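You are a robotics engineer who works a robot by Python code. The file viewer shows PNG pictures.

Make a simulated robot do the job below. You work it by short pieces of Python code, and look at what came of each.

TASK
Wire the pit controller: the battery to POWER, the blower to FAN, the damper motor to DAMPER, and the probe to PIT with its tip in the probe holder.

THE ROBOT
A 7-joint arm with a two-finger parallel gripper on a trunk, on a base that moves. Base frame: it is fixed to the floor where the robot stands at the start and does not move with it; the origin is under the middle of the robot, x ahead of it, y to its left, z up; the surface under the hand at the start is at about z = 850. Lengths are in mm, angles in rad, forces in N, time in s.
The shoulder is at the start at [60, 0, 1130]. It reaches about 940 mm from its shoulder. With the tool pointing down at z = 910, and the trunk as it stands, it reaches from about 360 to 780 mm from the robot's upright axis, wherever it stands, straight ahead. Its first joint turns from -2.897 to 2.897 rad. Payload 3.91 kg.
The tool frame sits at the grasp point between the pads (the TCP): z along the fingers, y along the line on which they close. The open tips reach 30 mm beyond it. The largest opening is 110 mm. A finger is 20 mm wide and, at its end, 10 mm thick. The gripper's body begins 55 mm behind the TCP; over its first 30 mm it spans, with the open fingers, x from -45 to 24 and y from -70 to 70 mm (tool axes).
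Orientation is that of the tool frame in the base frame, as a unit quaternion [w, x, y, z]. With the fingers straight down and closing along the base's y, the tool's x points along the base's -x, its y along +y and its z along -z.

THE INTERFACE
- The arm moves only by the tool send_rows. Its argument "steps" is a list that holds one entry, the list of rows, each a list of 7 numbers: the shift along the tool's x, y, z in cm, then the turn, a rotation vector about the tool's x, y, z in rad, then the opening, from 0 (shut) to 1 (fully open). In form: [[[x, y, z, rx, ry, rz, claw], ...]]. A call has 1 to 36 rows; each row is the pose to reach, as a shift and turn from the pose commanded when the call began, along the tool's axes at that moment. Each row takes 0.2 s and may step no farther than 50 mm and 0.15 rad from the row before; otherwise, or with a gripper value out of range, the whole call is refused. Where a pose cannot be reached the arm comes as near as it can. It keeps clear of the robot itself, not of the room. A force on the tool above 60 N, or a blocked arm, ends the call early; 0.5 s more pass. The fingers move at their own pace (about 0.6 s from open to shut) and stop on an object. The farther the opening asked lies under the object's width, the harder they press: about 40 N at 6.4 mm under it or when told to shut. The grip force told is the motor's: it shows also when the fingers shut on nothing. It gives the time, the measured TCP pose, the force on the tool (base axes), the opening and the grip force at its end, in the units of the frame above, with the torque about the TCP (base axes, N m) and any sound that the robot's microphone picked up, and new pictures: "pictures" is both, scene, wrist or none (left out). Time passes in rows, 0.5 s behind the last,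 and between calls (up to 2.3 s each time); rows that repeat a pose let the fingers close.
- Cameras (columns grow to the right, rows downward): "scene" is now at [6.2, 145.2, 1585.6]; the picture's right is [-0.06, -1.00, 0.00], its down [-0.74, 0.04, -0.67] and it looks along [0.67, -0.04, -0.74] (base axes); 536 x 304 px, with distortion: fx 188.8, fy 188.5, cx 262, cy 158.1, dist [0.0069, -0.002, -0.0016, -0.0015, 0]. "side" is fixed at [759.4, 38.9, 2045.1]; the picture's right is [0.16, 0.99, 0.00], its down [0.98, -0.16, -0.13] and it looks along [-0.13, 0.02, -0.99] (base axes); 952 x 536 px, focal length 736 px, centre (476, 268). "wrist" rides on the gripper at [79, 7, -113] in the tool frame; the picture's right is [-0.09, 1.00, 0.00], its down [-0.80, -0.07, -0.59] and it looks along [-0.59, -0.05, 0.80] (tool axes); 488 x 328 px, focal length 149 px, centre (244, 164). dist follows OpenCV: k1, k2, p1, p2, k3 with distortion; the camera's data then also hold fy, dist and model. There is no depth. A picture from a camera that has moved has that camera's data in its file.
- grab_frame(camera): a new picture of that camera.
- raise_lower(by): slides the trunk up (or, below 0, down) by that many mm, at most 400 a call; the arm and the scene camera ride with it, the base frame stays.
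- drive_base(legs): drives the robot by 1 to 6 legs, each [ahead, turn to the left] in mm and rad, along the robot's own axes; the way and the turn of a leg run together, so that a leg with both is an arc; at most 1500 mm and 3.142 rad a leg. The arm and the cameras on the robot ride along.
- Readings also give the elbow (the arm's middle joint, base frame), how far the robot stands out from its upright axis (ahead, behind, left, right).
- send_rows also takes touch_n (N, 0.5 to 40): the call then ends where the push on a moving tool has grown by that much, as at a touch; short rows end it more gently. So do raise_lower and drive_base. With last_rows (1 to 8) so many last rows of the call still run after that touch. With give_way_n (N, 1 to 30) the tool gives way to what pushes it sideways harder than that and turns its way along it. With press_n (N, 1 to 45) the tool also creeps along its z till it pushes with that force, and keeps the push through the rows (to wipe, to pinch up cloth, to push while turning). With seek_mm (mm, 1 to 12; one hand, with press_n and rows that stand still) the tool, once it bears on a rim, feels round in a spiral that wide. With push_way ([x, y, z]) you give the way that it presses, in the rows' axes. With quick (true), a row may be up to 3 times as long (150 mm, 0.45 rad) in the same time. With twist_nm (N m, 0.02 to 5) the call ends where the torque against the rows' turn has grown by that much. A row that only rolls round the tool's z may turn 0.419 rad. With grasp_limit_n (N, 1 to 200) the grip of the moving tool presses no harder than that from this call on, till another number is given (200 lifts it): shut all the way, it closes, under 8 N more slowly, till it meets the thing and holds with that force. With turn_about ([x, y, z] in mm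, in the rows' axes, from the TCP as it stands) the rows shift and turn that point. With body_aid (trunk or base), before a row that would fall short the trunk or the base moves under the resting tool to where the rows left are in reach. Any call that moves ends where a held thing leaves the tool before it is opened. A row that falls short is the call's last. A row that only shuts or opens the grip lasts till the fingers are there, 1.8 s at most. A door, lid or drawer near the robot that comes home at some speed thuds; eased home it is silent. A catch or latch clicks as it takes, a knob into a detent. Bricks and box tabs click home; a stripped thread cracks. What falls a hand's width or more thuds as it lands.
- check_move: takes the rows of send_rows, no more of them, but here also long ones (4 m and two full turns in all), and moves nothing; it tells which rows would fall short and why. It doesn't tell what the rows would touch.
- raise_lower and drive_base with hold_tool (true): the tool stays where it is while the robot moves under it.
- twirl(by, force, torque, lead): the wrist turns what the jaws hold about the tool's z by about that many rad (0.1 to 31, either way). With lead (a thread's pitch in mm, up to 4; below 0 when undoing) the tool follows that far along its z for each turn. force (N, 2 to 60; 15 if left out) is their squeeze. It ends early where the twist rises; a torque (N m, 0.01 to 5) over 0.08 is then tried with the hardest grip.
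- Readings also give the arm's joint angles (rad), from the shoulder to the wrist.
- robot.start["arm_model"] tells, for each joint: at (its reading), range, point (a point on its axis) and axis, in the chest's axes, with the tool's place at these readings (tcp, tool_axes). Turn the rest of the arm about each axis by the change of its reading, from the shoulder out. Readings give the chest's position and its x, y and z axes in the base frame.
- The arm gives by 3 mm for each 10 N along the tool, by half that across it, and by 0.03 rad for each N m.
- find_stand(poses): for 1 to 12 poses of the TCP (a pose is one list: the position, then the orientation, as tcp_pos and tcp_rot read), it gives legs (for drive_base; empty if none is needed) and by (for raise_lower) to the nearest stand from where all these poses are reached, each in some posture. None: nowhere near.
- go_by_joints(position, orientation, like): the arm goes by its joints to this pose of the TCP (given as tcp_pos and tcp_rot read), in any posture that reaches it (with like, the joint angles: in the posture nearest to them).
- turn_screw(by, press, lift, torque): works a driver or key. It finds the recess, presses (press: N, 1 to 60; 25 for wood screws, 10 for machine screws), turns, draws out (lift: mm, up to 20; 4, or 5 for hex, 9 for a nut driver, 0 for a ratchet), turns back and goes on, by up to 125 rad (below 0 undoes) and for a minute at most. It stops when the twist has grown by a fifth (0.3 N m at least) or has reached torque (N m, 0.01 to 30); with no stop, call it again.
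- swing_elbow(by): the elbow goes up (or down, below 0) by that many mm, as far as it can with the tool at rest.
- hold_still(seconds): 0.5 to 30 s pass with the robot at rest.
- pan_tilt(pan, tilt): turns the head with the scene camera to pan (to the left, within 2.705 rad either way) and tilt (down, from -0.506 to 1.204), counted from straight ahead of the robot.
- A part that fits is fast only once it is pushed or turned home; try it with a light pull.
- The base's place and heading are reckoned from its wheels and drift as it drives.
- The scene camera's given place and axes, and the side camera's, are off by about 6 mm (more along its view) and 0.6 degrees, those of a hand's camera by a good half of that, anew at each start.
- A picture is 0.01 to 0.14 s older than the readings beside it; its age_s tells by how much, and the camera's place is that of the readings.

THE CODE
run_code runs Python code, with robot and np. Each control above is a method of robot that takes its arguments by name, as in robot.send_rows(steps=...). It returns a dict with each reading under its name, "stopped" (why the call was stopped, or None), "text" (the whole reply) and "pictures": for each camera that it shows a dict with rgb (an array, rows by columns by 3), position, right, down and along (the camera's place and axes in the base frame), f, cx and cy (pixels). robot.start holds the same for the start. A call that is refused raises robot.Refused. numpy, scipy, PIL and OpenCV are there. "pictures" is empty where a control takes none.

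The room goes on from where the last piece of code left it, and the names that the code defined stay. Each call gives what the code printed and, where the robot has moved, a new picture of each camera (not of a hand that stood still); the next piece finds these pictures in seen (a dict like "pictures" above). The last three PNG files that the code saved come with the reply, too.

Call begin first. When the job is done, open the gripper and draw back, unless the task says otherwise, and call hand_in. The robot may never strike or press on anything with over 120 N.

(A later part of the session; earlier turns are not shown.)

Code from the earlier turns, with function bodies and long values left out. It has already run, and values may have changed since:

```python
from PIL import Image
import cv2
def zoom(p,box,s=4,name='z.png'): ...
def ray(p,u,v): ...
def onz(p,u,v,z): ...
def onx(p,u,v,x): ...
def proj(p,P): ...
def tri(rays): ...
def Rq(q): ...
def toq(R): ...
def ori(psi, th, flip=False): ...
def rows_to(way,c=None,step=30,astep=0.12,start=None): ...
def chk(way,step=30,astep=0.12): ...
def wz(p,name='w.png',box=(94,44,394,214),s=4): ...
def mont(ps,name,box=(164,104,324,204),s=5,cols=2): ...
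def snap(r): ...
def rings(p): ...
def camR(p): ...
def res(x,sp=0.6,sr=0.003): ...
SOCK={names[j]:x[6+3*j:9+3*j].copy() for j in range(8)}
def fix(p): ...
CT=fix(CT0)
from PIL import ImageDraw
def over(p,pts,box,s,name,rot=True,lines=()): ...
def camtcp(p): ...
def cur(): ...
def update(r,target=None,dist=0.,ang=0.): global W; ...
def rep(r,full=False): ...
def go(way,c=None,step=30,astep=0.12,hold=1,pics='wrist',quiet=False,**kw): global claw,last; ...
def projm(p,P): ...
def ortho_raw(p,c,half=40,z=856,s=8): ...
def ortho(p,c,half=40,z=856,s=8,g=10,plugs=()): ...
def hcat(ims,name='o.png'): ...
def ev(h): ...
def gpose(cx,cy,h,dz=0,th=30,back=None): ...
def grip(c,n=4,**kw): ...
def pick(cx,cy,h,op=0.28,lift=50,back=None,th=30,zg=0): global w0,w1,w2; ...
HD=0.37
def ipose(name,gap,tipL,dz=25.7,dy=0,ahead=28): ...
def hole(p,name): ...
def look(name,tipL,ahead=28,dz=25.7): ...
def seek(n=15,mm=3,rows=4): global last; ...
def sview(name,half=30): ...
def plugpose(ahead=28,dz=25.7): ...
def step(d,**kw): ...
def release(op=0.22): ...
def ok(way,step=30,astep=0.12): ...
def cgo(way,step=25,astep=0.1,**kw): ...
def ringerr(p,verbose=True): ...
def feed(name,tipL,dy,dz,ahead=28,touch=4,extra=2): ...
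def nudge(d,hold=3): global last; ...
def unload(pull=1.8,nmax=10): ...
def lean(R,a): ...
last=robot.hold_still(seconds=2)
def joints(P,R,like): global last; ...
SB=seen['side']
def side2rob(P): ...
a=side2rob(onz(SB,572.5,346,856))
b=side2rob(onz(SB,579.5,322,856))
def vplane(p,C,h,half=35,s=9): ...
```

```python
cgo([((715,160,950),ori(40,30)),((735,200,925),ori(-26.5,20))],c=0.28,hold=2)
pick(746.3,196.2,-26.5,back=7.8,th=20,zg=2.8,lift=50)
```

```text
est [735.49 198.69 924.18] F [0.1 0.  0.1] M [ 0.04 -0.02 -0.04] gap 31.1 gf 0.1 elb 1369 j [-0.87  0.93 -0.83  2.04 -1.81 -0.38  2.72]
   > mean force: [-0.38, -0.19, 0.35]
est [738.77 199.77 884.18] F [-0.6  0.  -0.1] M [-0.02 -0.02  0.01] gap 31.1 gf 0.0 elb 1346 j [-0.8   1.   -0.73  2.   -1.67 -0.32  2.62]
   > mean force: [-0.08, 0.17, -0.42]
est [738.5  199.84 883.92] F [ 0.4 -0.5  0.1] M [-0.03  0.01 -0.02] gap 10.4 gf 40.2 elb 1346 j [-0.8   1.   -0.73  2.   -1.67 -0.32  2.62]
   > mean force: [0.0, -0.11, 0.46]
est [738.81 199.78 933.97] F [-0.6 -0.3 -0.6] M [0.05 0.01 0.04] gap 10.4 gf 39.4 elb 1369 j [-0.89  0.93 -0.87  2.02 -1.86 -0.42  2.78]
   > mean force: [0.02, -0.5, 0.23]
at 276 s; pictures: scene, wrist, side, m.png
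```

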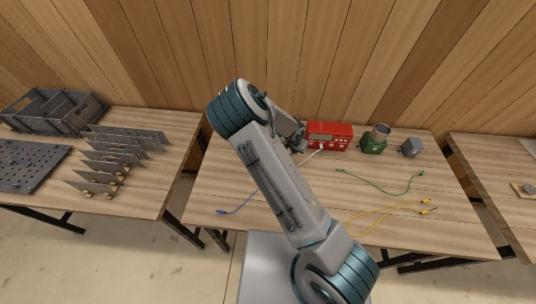

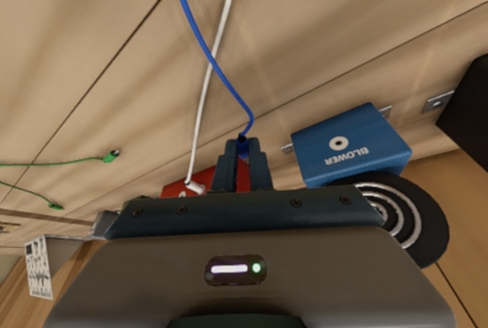

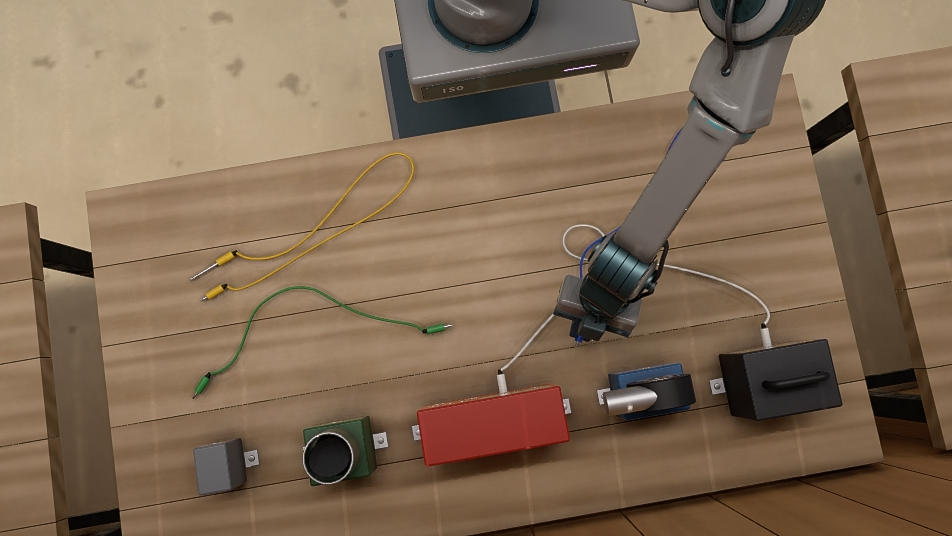

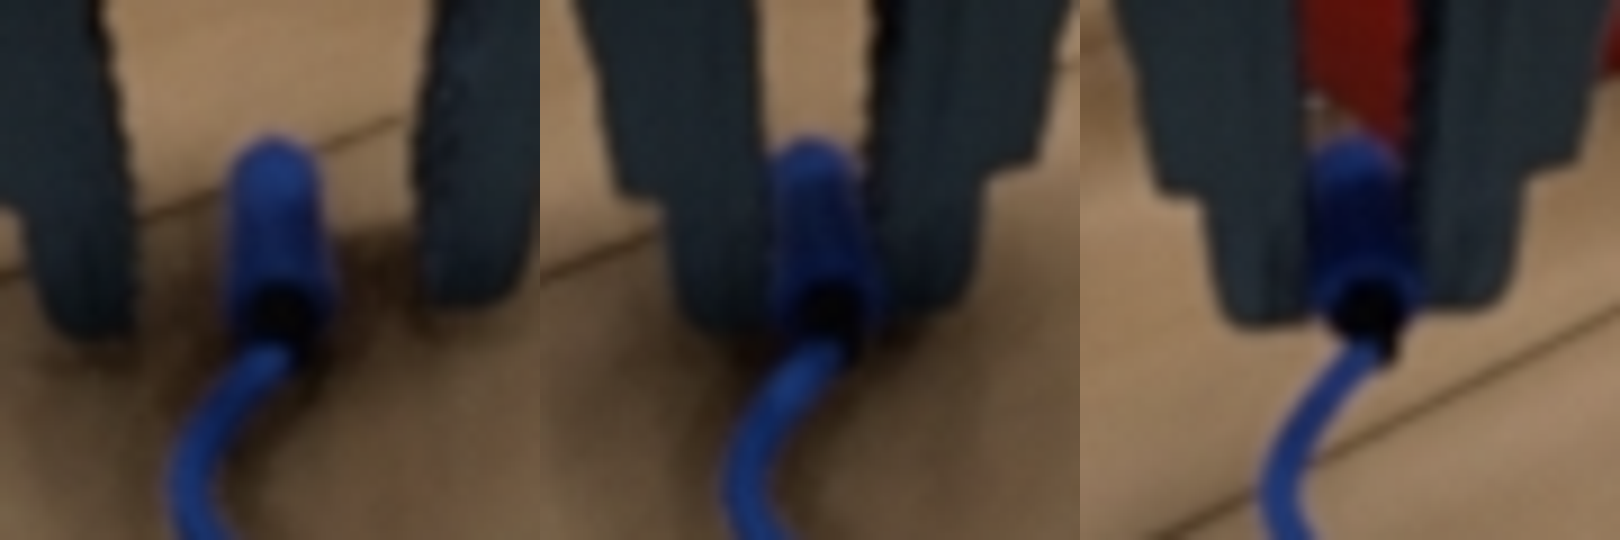

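```python
P,R=ipose('FAN',15,9,dz=25.3,ahead=28.5)
cgo([((750,150,945),R),(P+[0,0,12],R),(P,R)],step=12,hold=2); go((P,R),hold=2)
ringerr(W)
Q=look('FAN',9)
```

```text
est [765.81 113.98 918.73] F [ 1.1 -0.7  0.9] M [-0.04 -0.03 -0.04] gap 10.4 gf 40.4 elb 1355 j [-0.63  0.97 -0.83  2.09 -1.05 -0.62  1.38]
   > mean force: [-0.08, 0.13, -0.52]
est [765.22 114.34 919.13] F [ 0.5  0.4 -0.2] M [-0.03  0.01  0.01] gap 10.4 gf 40.1 elb 1355 j [-0.63  0.98 -0.84  2.1  -1.04 -0.62  1.37]
   > mean force: [-0.11, 0.11, -0.05]
BLO [ 0.   -0.96  1.09] 183
PIT [ 0.   -0.77  0.02] 136
DMP [ 0.   -0.86 -0.17] 120
DAM [ 0.   -2.16 -0.82] 114
hole px 244.7 162.9 pred 245.1 162.6 diff mm [ 0.   -0.53  0.35]
tip [802.17 114.6  893.36] tip-hole [-15.87   0.63  -0.68]
at 280 s; pictures: scene, wrist, side, o.png
```

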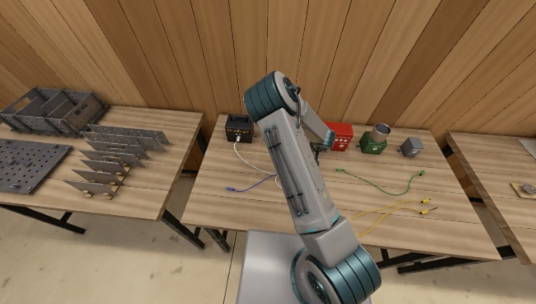

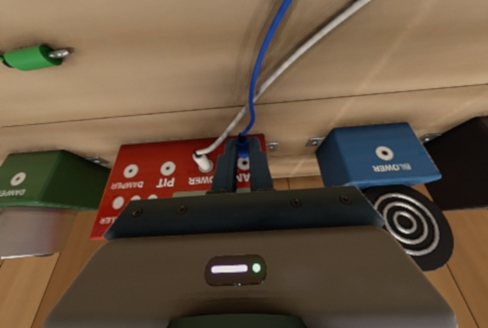

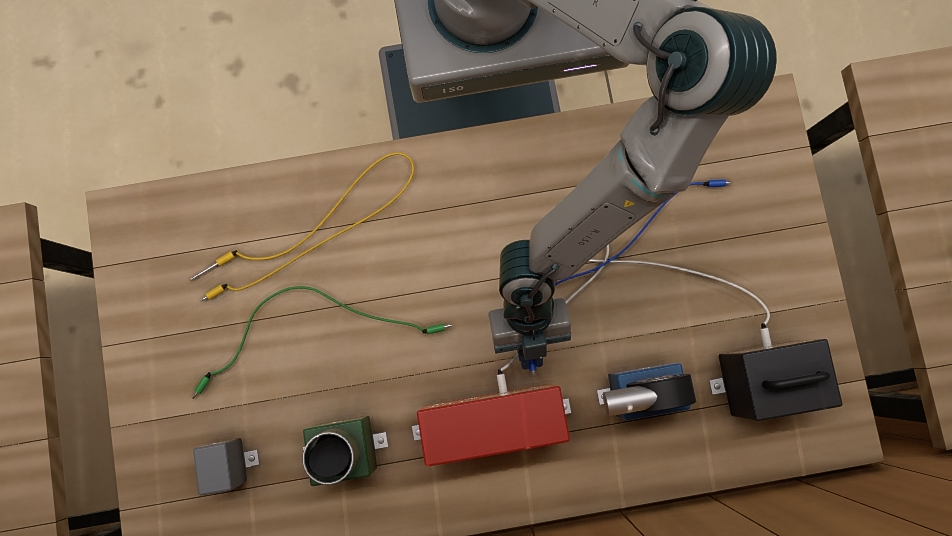

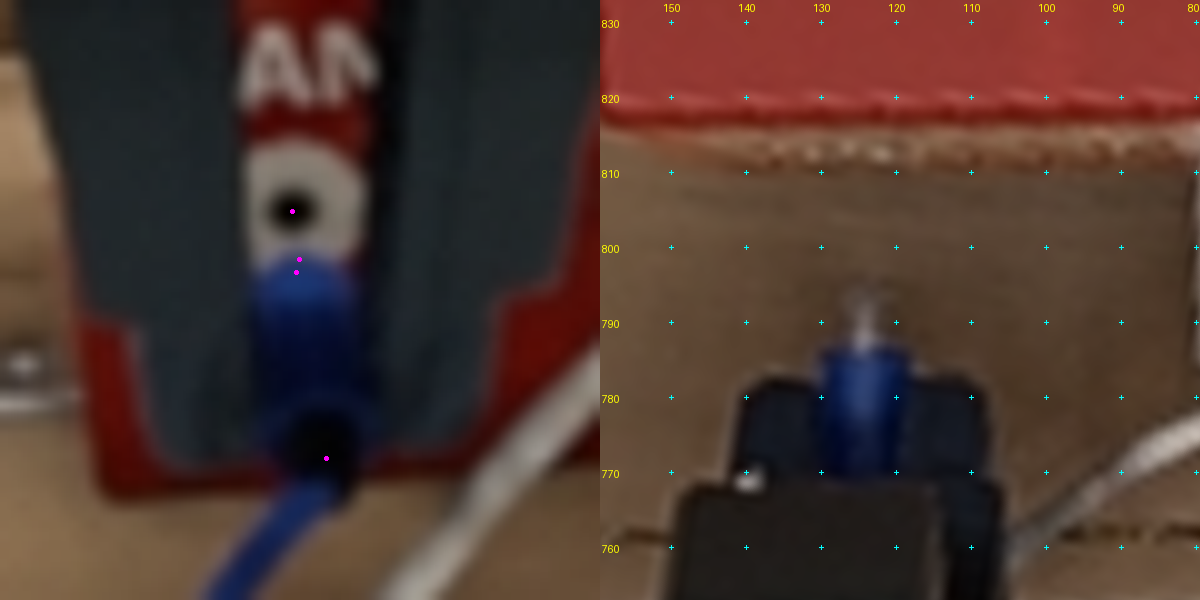

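```python
feed('FAN',9,-0.9,26.0,27.8)
f=nudge([0,0,0])
sview('FAN')
```

```text
est [777.2  113.66 919.51] F [ 0.   0.4 -0.2] M [-0.02  0.    0.04] gap 10.4 gf 40.6 elb 1352 j [-0.63  0.99 -0.84  2.06 -1.05 -0.61  1.41]
   > mean force: [0.23, -0.05, -0.41]
est [783.05 114.15 917.96] F [ 1.1 -0.3 -2.4] M [-0.02  0.1   0.05] gap 10.4 gf 40.2 elb 1352 j [-0.61  0.99 -0.82  2.04 -1.09 -0.6   1.43]
   > stopped in row 9: the force on the tool changed by as much as was asked; the commanded pose now lies on the row's line, as far along as the tool got
tip depth 1.807188012790789
  nudge [0, 0, 0] est [783.04 114.13 917.94] meanF [ 0.65  0.87 -2.91] []
at 284 s; pictures: scene, wrist, side, o.png
```

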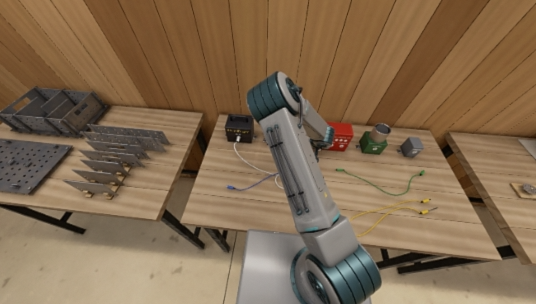

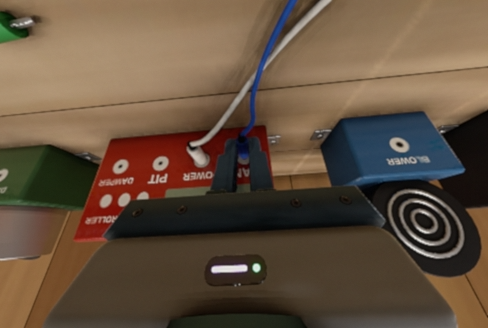

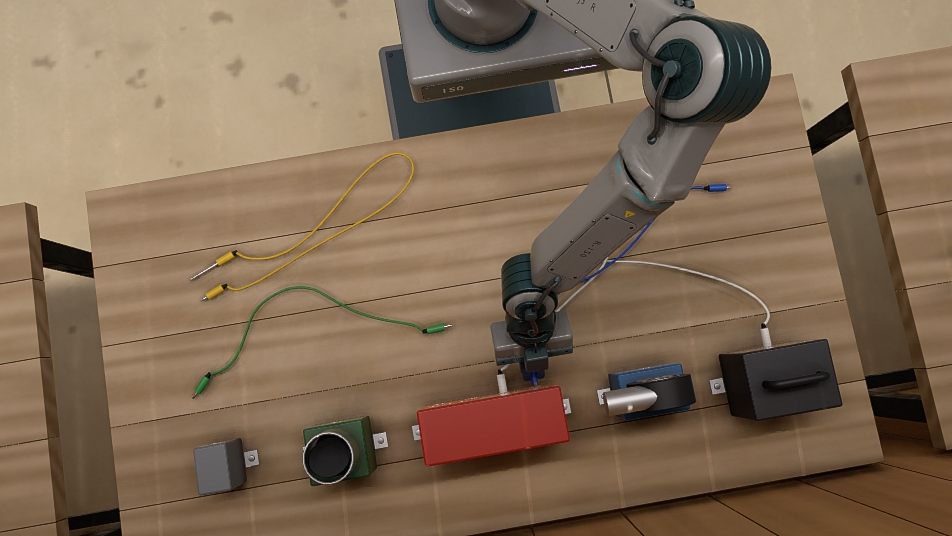

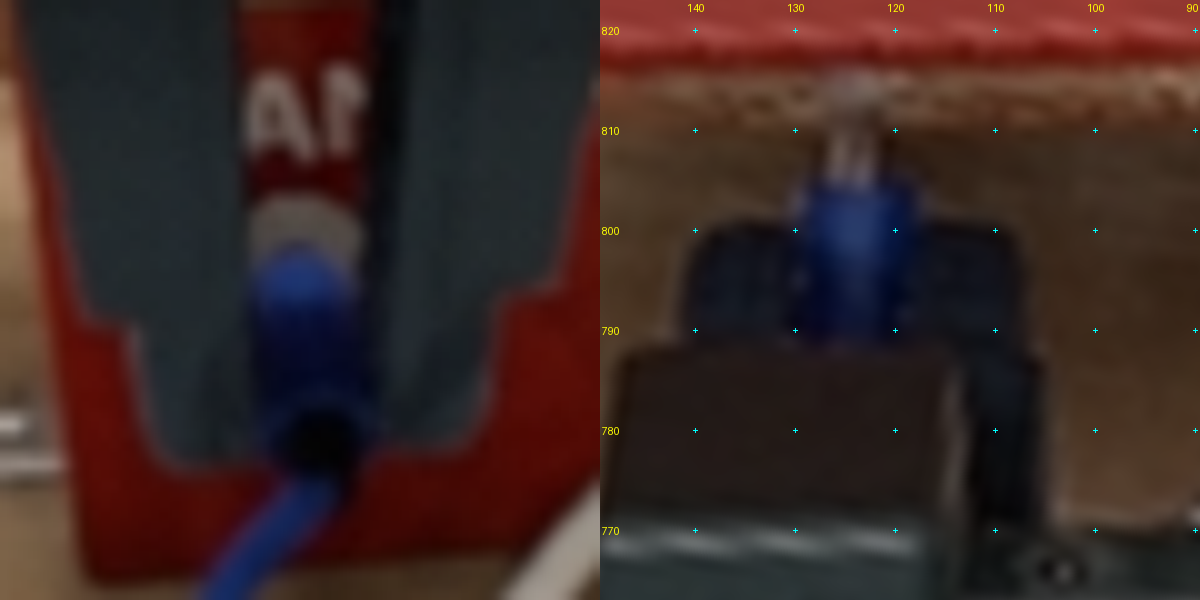

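```python
nudge([0,0.2,-1.2])
def push(name,L,dist=13,touch=18):
    r=go((cur()[0]+ev(HD)*dist,None),step=0.8,touch_n=touch,hold=0)
    print('tip depth',cur()[0][0]+L-SOCK[name][0]); plugpose(); return r
push('FAN',36.8,14)
sview('FAN')
```

```text
nudge [0, 0.2, -1.2] est [783.04 114.13 917.94] meanF [ 0.8   1.1  -2.94] []
est [794.03 114.29 918.23] F [-10.7   2.4  -0.3] M [0.06 0.25 0.03] gap 10.4 gf 40.0 elb 1350 j [-0.59  0.99 -0.81  2.   -1.13 -0.58  1.47]
   > heard: snap
tip depth 12.794531671344885
front [821.91 114.4  892.39] rot(deg) xyz [-0.04  0.28  0.29]
at 288 s; pictures: scene, wrist, side, o.png
```

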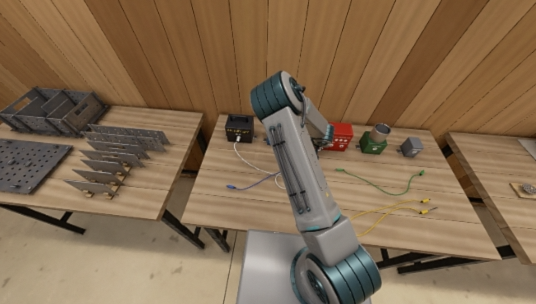

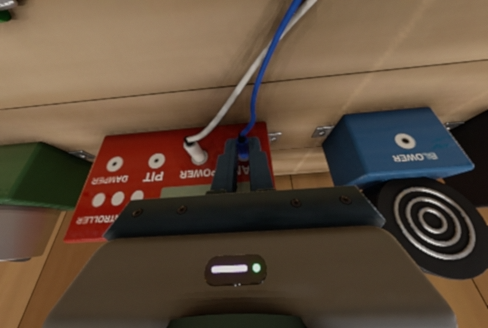

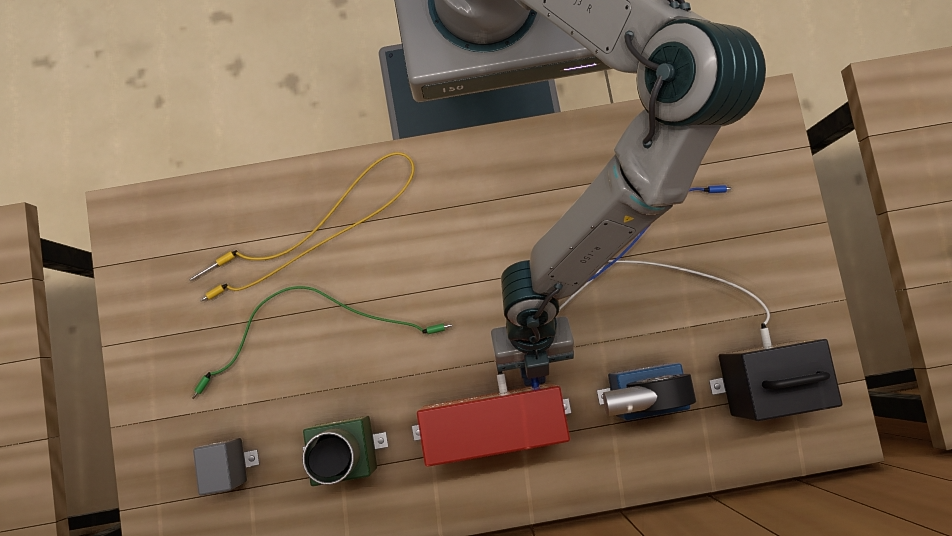

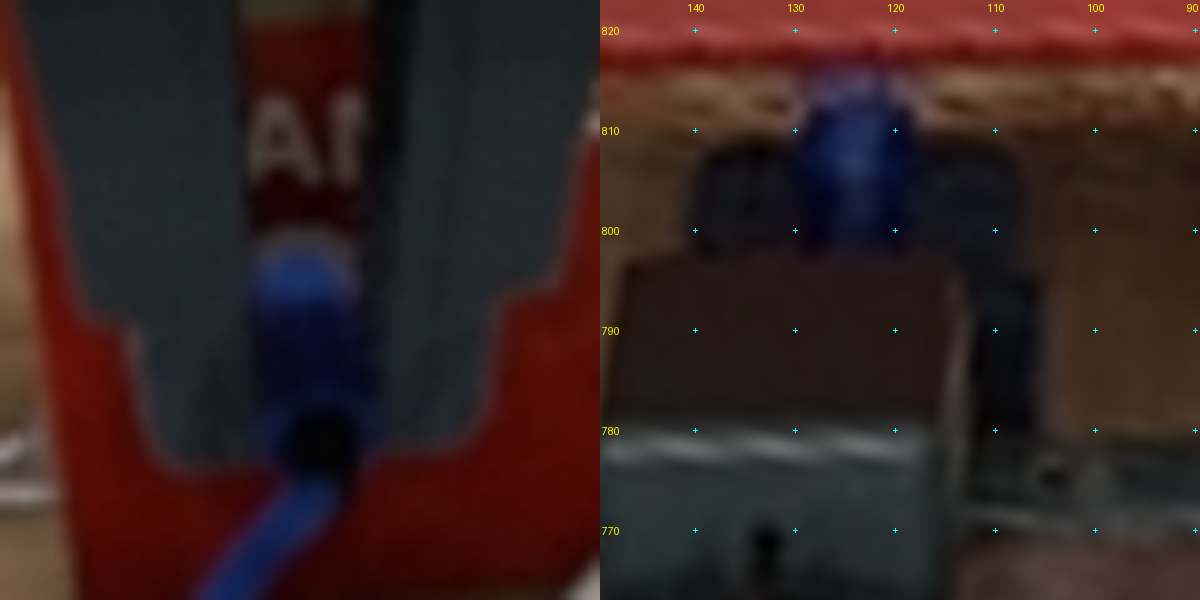

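```python
unload(); nudge([0.6,0,0]); release()
SB=robot.grab_frame(camera='side')['pictures']['side']
hcat([over(W,[],(184,94,284,174),7.5,None),ortho(SB,(545,480),40,s=7.5)])
```

```text
nudge [-3.0, 0, 0] est [790.76 114.22 918.39] meanF [-6.01  2.84 -0.72] []
  nudge [-2.1, 0, 0] est [791.13 113.93 918.49] meanF [-1.66  2.87 -1.  ] []
  nudge [-1.0, 0, 0] est [790.99 113.49 918.1 ] meanF [-0.65  1.35 -0.54] []
  nudge [-0.7, 0, 0] est [790.69 113.85 918.44] meanF [1.03 2.06 0.11] []
  nudge [-0.6, 0, 0] est [790.69 113.85 918.4 ] meanF [2.25 1.97 0.5 ] []
  nudge [1.2, 0, 0] est [790.71 113.84 918.47] meanF [-0.04  2.71  0.58] []
  nudge [0.6, 0, 0] est [791.24 113.84 918.06] meanF [0.08 0.81 0.1 ] []
est [791.3  113.97 918.01] F [-0.2  0.1  0.5] M [0.01 0.   0.01] gap 24.5 gf 0.1 elb 1351 j [-0.59  0.99 -0.81  2.01 -1.1  -0.58  1.44]
   > mean force: [0.09, 0.29, 0.01]
est [746.67 114.16 972.87] F [0.  0.5 0.1] M [ 0.01 -0.03  0.02] gap 24.5 gf 0.1 elb 1408 j [-0.67  0.81 -0.89  2.18 -1.18 -0.56  1.43]
   > mean force: [-0.11, -0.03, -0.22]
at 297 s; pictures: scene, wrist, side, o.png
```

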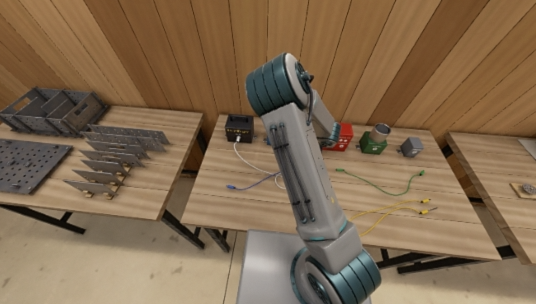

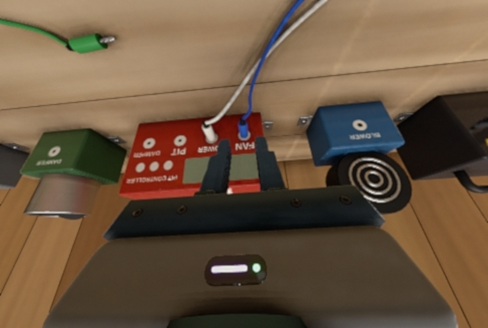

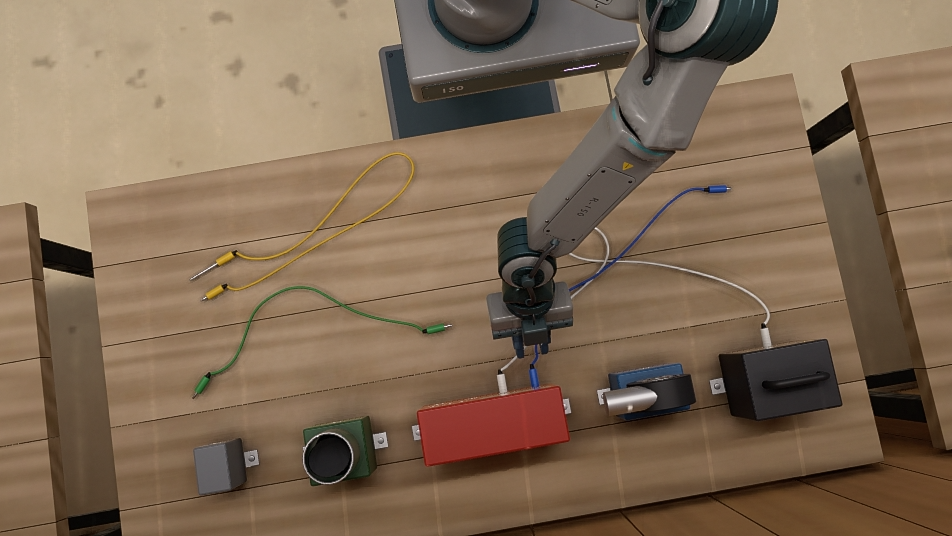

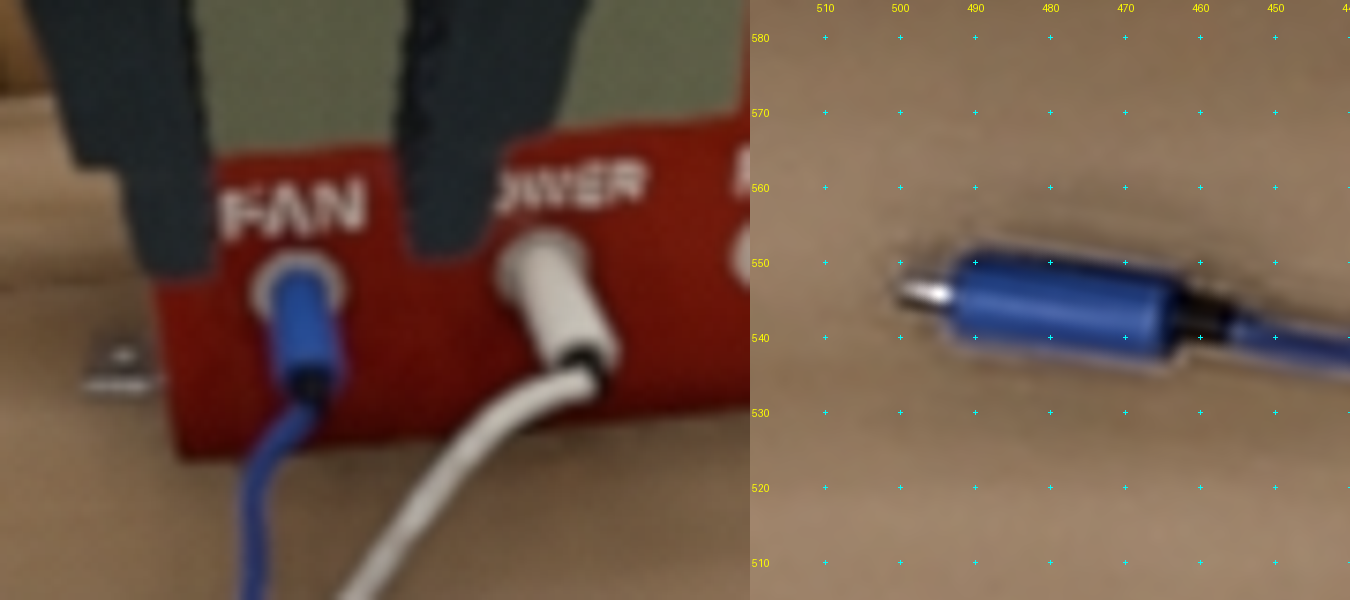

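```python
cgo([((700,300,1020),ori(20,30)),((560,445,980),ori(83,30)),((547.5,445,912),None)],c=0.33,hold=2)
hcat([ortho(W,(550,467),35,s=9,plugs=[(550.3,466.7,83)])])
```

```text
est [546.05 444.4  910.65] F [-0.3  0.4  0. ] M [-0.01  0.01 -0.02] gap 36.4 gf 0.0 elb 1404 j [-1.15  0.82 -0.6   2.29 -1.16 -0.8   0.58]
   > mean force: [-0.37, -0.09, -0.07]
at 302 s; pictures: scene, wrist, side, o.png
```

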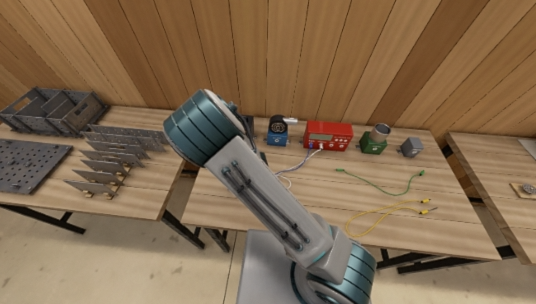

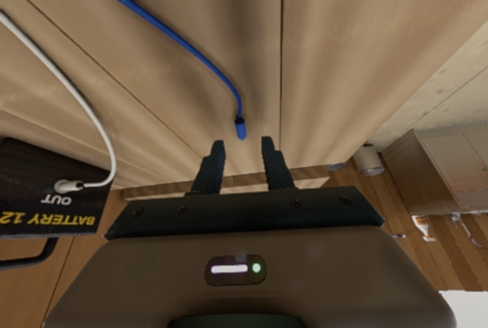

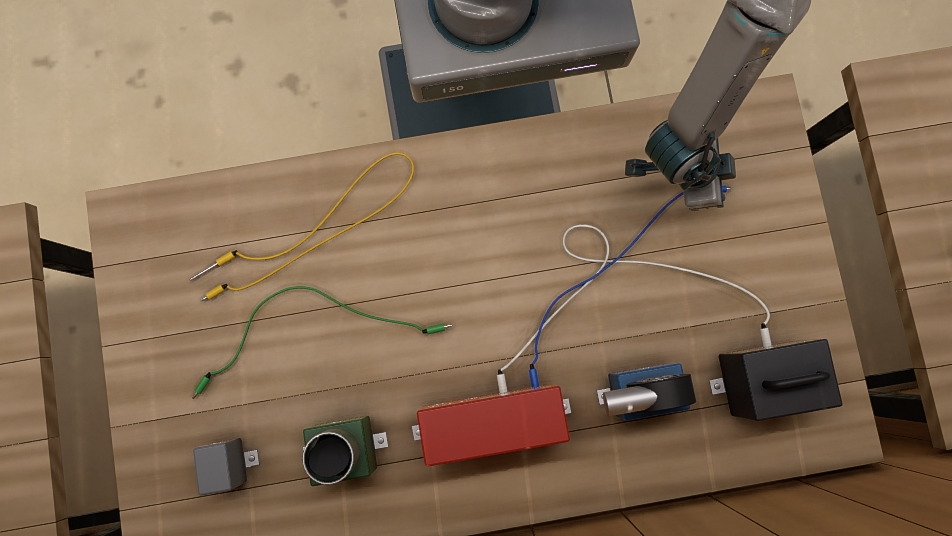

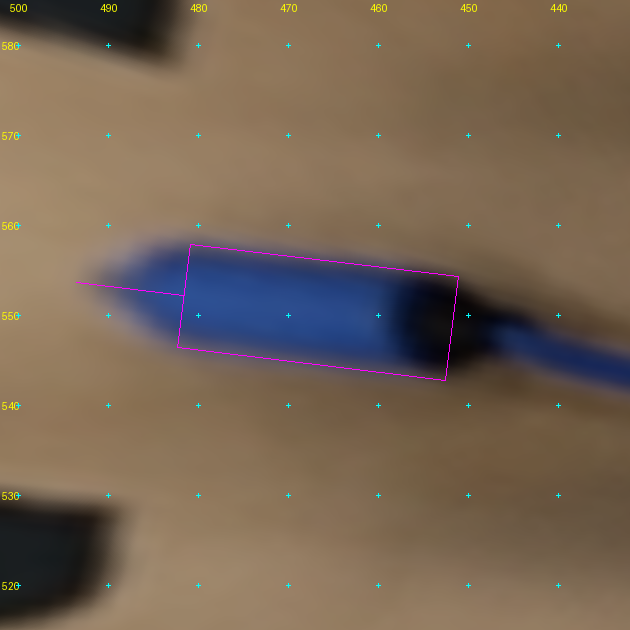

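```python
pick(550.5,467.2,83,lift=25)
if abs(last['finger_gap']-10.6)<1:
    P,R=ipose('BLO',15,9,dz=25.7,ahead=28)
    cgo([((590,420,950),ori(70,30)),((700,310,950),ori(15,30)),(P+[-10,0,10],R),(P,R)],step=18,hold=2); go((P,R),hold=2)
    ringerr(W)
    Q=look('BLO',9)
```

```text
est [549.25 455.79 882.54] F [-0.1  0.2 -1.3] M [-0.03  0.02 -0.04] gap 30.5 gf 0.0 elb 1375 j [-1.15  0.91 -0.57  2.23 -1.1  -0.82  0.56]
   > mean force: [0.38, 0.23, 0.1]
est [549.32 456.19 882.82] F [-0.2 -0.6 -0.5] M [ 0.02 -0.01 -0.03] gap 10.2 gf 39.8 elb 1375 j [-1.15  0.91 -0.57  2.23 -1.1  -0.82  0.56]
   > mean force: [-0.16, -0.06, 0.17]
est [548.72 456.1  908.09] F [-0.6  0.2 -0.4] M [ 0.   -0.01  0.01] gap 10.2 gf 40.5 elb 1394 j [-1.16  0.83 -0.6   2.26 -1.17 -0.79  0.61]
   > mean force: [0.43, -0.58, 0.08]
est [765.74 282.66 919.22] F [-0.4  0.2  0.1] M [ 0.02 -0.01  0.02] gap 10.3 gf 39.9 elb 1386 j [-0.77  0.86 -0.54  2.   -0.92 -0.21  1.45]
   > mean force: [0.37, 0.2, -0.26]
est [765.21 284.48 919.63] F [ 0.8 -0.7  0.1] M [-0.01 -0.01 -0.06] gap 10.3 gf 39.9 elb 1386 j [-0.79  0.87 -0.56  2.01 -0.9  -0.22  1.44]
   > mean force: [-0.28, 0.11, -0.24]
DMP [ 0.   -2.43 -0.51] 95
hole px 244.2 161.2 pred 245.0 161.6 diff mm [ 0.   -0.92 -0.67]
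tip [802.27 284.82 894.03] tip-hole [-14.78   1.11   1.15]
at 313 s; pictures: scene, wrist, side, m.png, o.png
```

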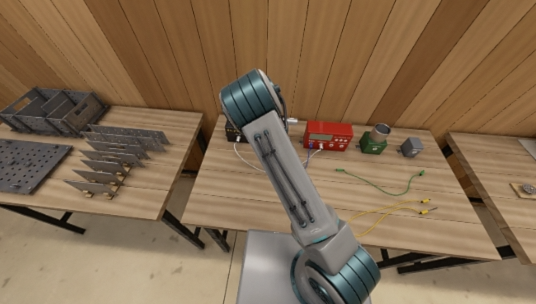

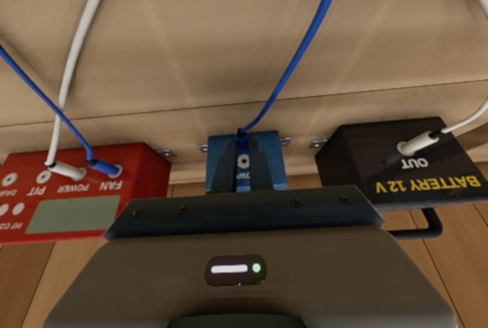

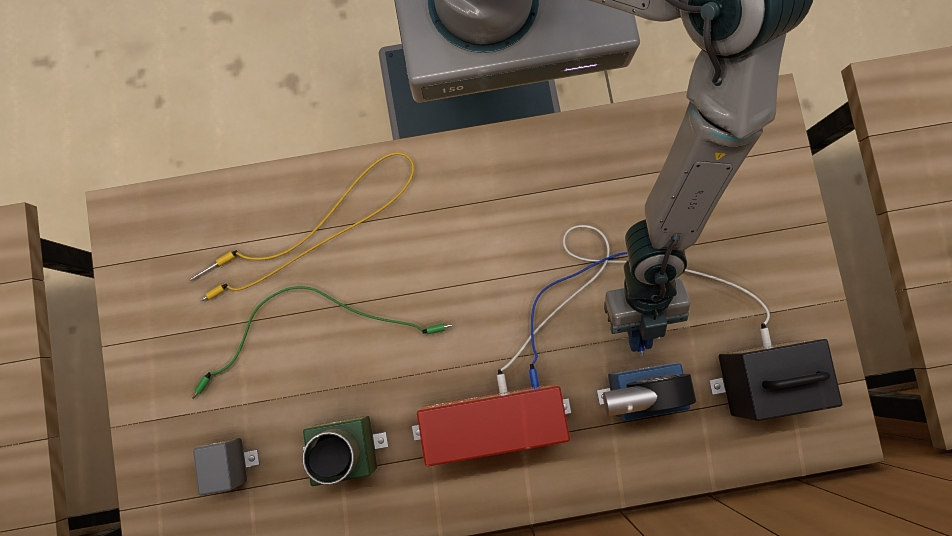

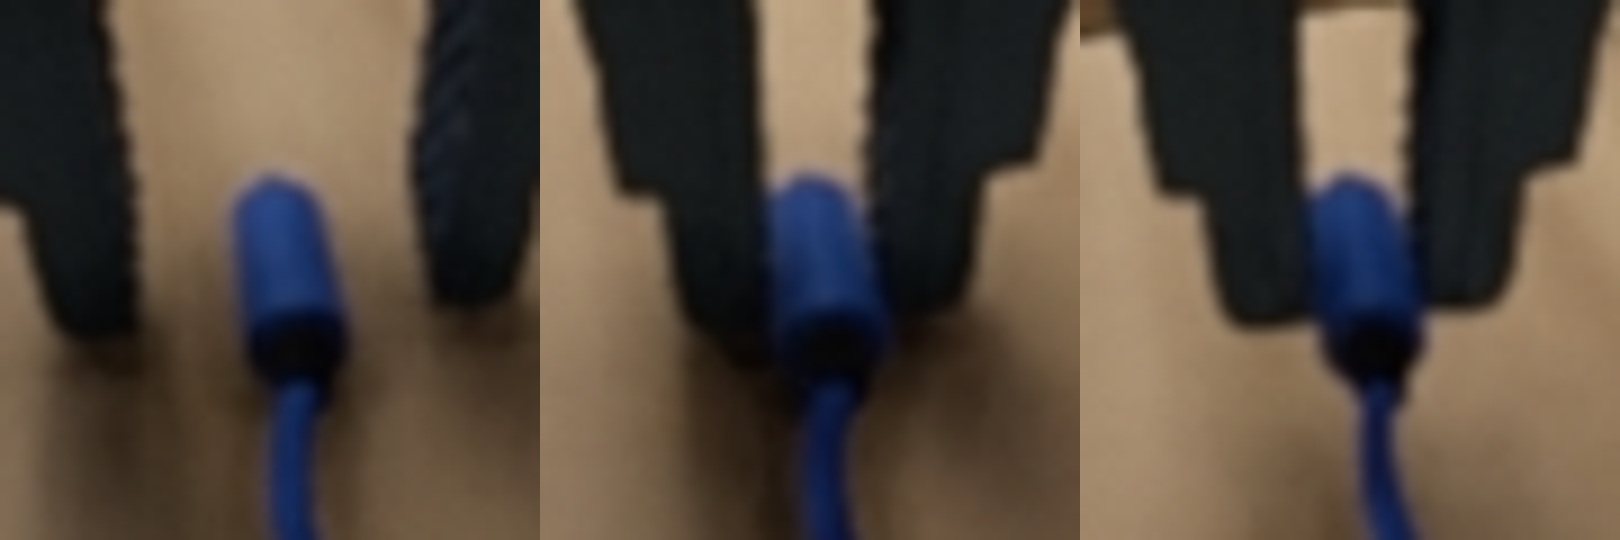

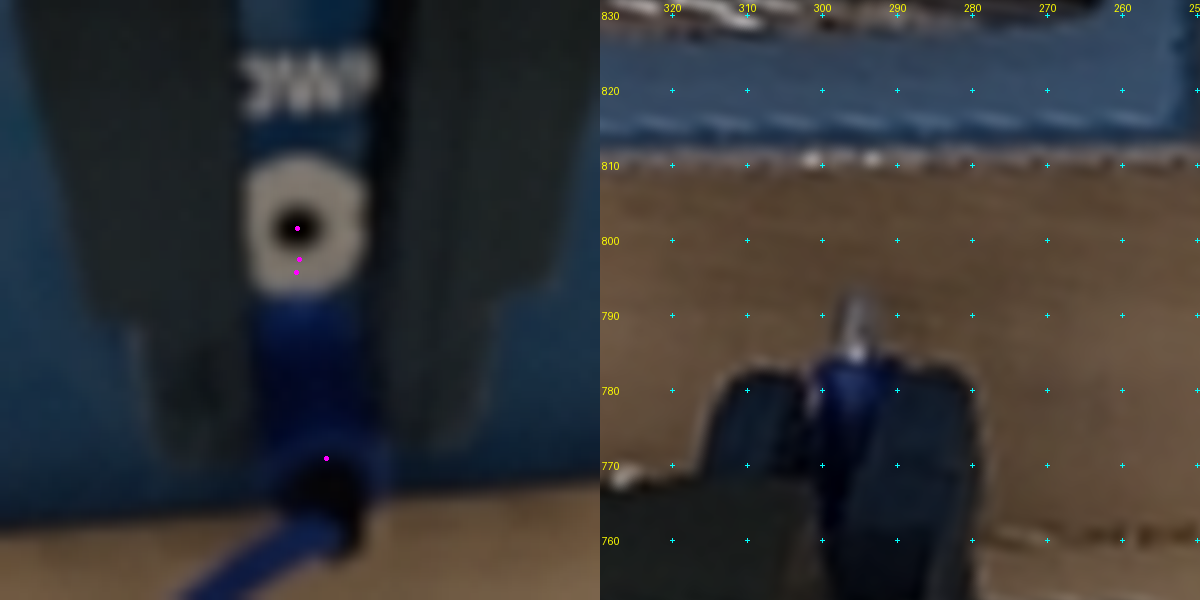

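```python
from scipy.optimize import brentq
Q30=ori(0,30)
def dz_from(vz,ahead,r=5.8):
    v=184-vz/10
    return brentq(lambda dz: proj(CT,Q30.inv().apply([ahead,0,-dz+r]))[1]-v,10,45)
for n_,vz,ah in [('BAT',268,28),('POW',250,28.8),('FAN',254,27.8),('BLO',296,25.3)]: print(n_,dz_from(vz,ah))
dzb=dz_from(296,25.3)
feed('BLO',9,-1.0,dzb-0.67,25.3)
f=nudge([0,0,0])
sview('BLO')
```

```text
BAT 26.49550625319339
POW 24.680547058725534
FAN 24.689341163612674
BLO 28.569271074649908
est [778.93 284.19 921.61] F [-0.5  0.1  0.1] M [ 0.   -0.01 -0.05] gap 10.3 gf 39.8 elb 1388 j [-0.73  0.86 -0.5   1.96 -0.94 -0.17  1.46]
   > mean force: [-0.42, -0.11, 0.06]
est [784.44 284.51 921.09] F [-0.7 -1.9  0.7] M [-0.02 -0.04 -0.04] gap 10.2 gf 39.8 elb 1391 j [-0.71  0.86 -0.48  1.94 -0.96 -0.15  1.46]
   > stopped in row 9: the force on the tool changed by as much as was asked; the commanded pose now lies on the row's line, as far along as the tool got
tip depth 1.6937862196623428
  nudge [0, 0, 0] est [784.63 284.7  921.08] meanF [ 0.49 -2.72  0.66] []
at 317 s; pictures: scene, wrist, side, o.png
```

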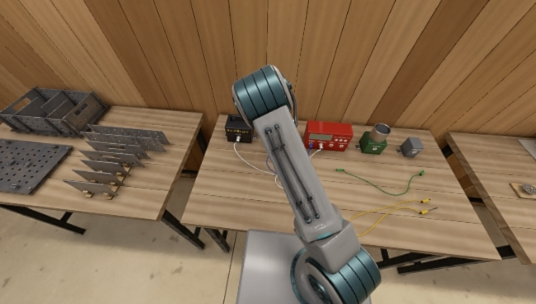

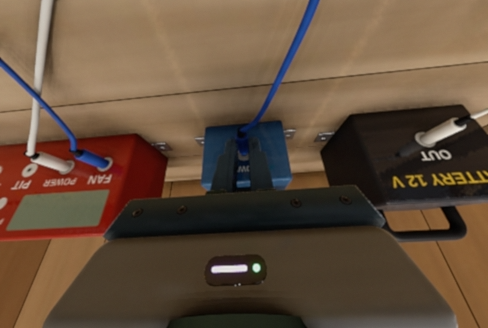

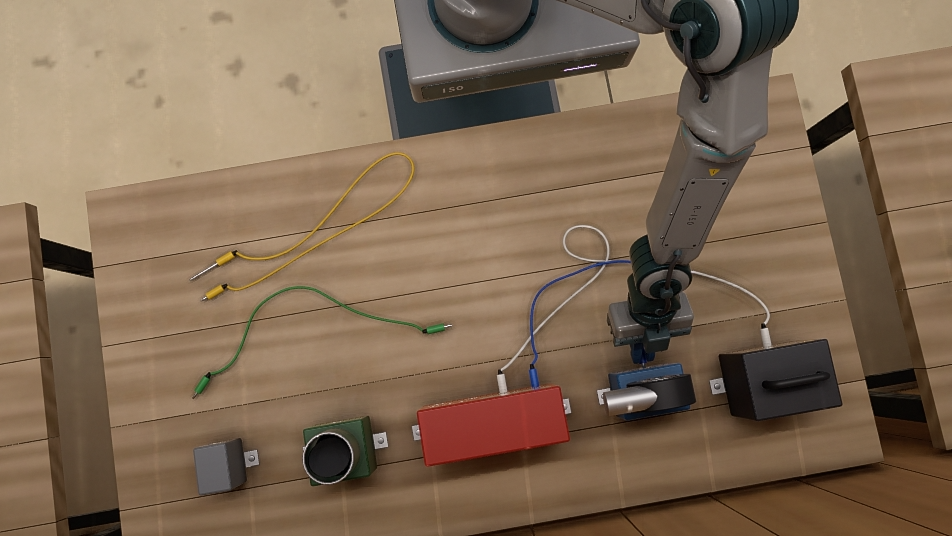

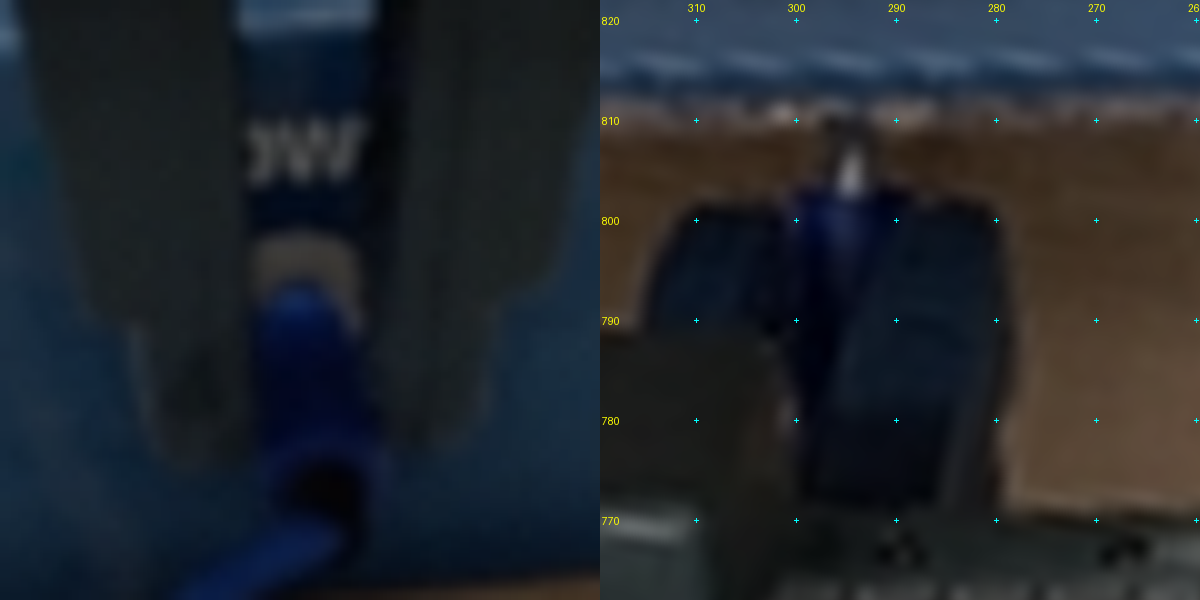

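```python
nudge([0,-1.0,0.2])
push('BLO',34.3,14,touch=16)
sview('BLO')
```

```text
nudge [0, -1.0, 0.2] est [784.63 284.75 921.65] meanF [ 0.29 -1.91  0.39] []
   !! off target by [-6.95 -0.79 -0.  ]
est [791.67 284.04 921.64] F [-11.8  -1.2   0.1] M [0.   0.34 0.  ] gap 10.2 gf 40.1 elb 1391 j [-0.62  0.84 -0.38  1.91 -1.01 -0.08  1.46]
   > heard: snap
tip depth 8.923657859836794
front [819.37 284.05 895.62] rot(deg) xyz [-0.23  0.67  0.22]
at 321 s; pictures: scene, wrist, side, o.png
```

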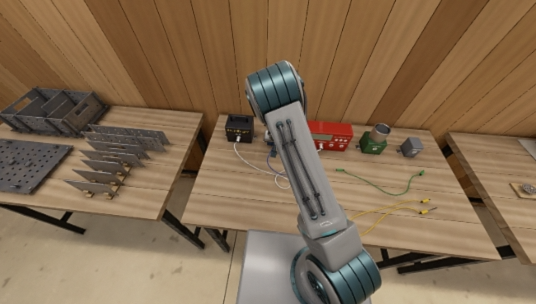

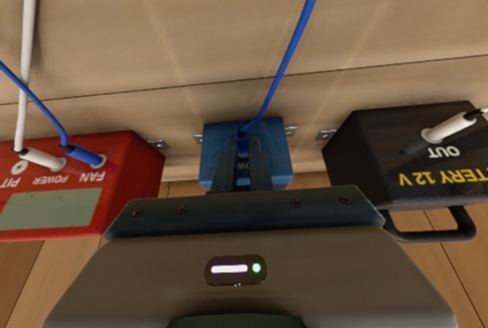

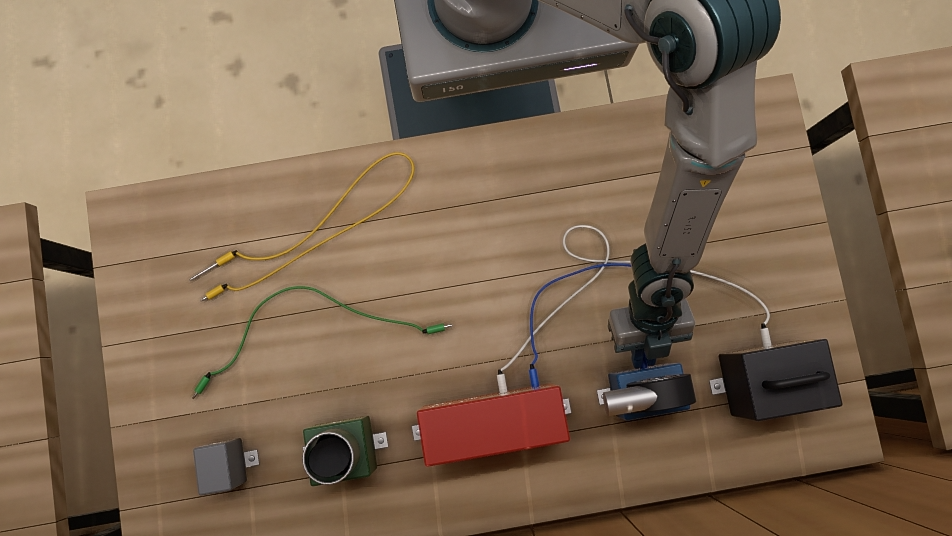

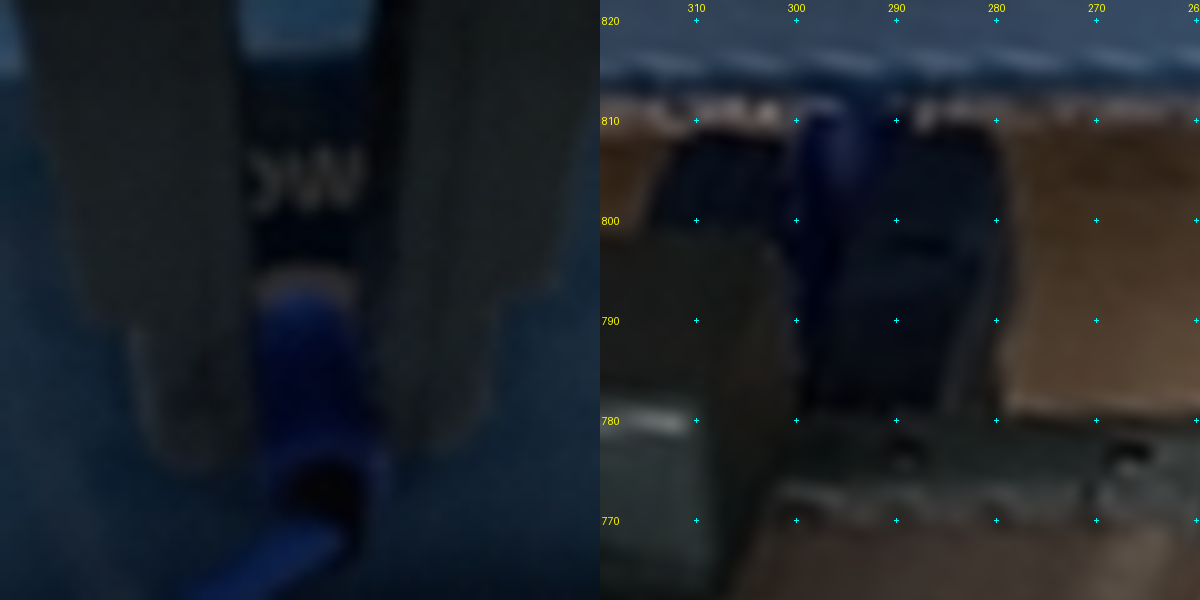

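```python
unload(); nudge([0.6,0,0]); release()
SB=robot.grab_frame(camera='side')['pictures']['side']
print(onz(SB,437,328,856),onz(SB,203,385,856))
hcat([over(W,[],(194,94,294,174),6,None),ortho(SB,(700,-20),35,s=7),ortho(SB,(725,-405),35,s=7)])
```

```text
nudge [-3.0, 0, 0] est [792.34 283.85 921.14] meanF [-6.42 -1.28 -0.7 ] []
  nudge [-2.2, 0, 0] est [791.39 283.64 921.49] meanF [-2.16  0.95 -1.54] []
  nudge [-1.1, 0, 0] est [791.08 284.08 920.93] meanF [-1.52  0.21 -0.22] []
  nudge [-0.9, 0, 0] est [791.04 284.11 920.91] meanF [-0.11 -0.17  0.22] []
  nudge [-0.6, 0, 0] est [791.24 283.82 921.09] meanF [ 2.96 -0.45  0.33] []
  nudge [1.2, 0, 0] est [791.83 284.67 921.06] meanF [ 1.2  -0.14 -0.75] []
  nudge [0.6, 0, 0] est [791.82 284.67 921.13] meanF [-0.15 -0.16 -2.33] []
est [792.06 284.73 921.61] F [-0.4 -0.2  0. ] M [-0.01 -0.02 -0.04] gap 24.4 gf 0.1 elb 1388 j [-0.66  0.85 -0.43  1.92 -0.98 -0.11  1.46]
   > mean force: [-0.02, -0.14, -0.53]
est [746.7  284.37 976.37] F [ 0.8 -0.3  0. ] M [0.01 0.02 0.02] gap 24.4 gf 0.1 elb 1442 j [-0.72  0.66 -0.45  2.09 -0.98 -0.08  1.42]
   > mean force: [-0.15, 0.08, 0.01]
[695.5  -14.38 856.  ] [ 724.97 -396.91  856.  ]
at 330 s; pictures: scene, wrist, side, o.png
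```

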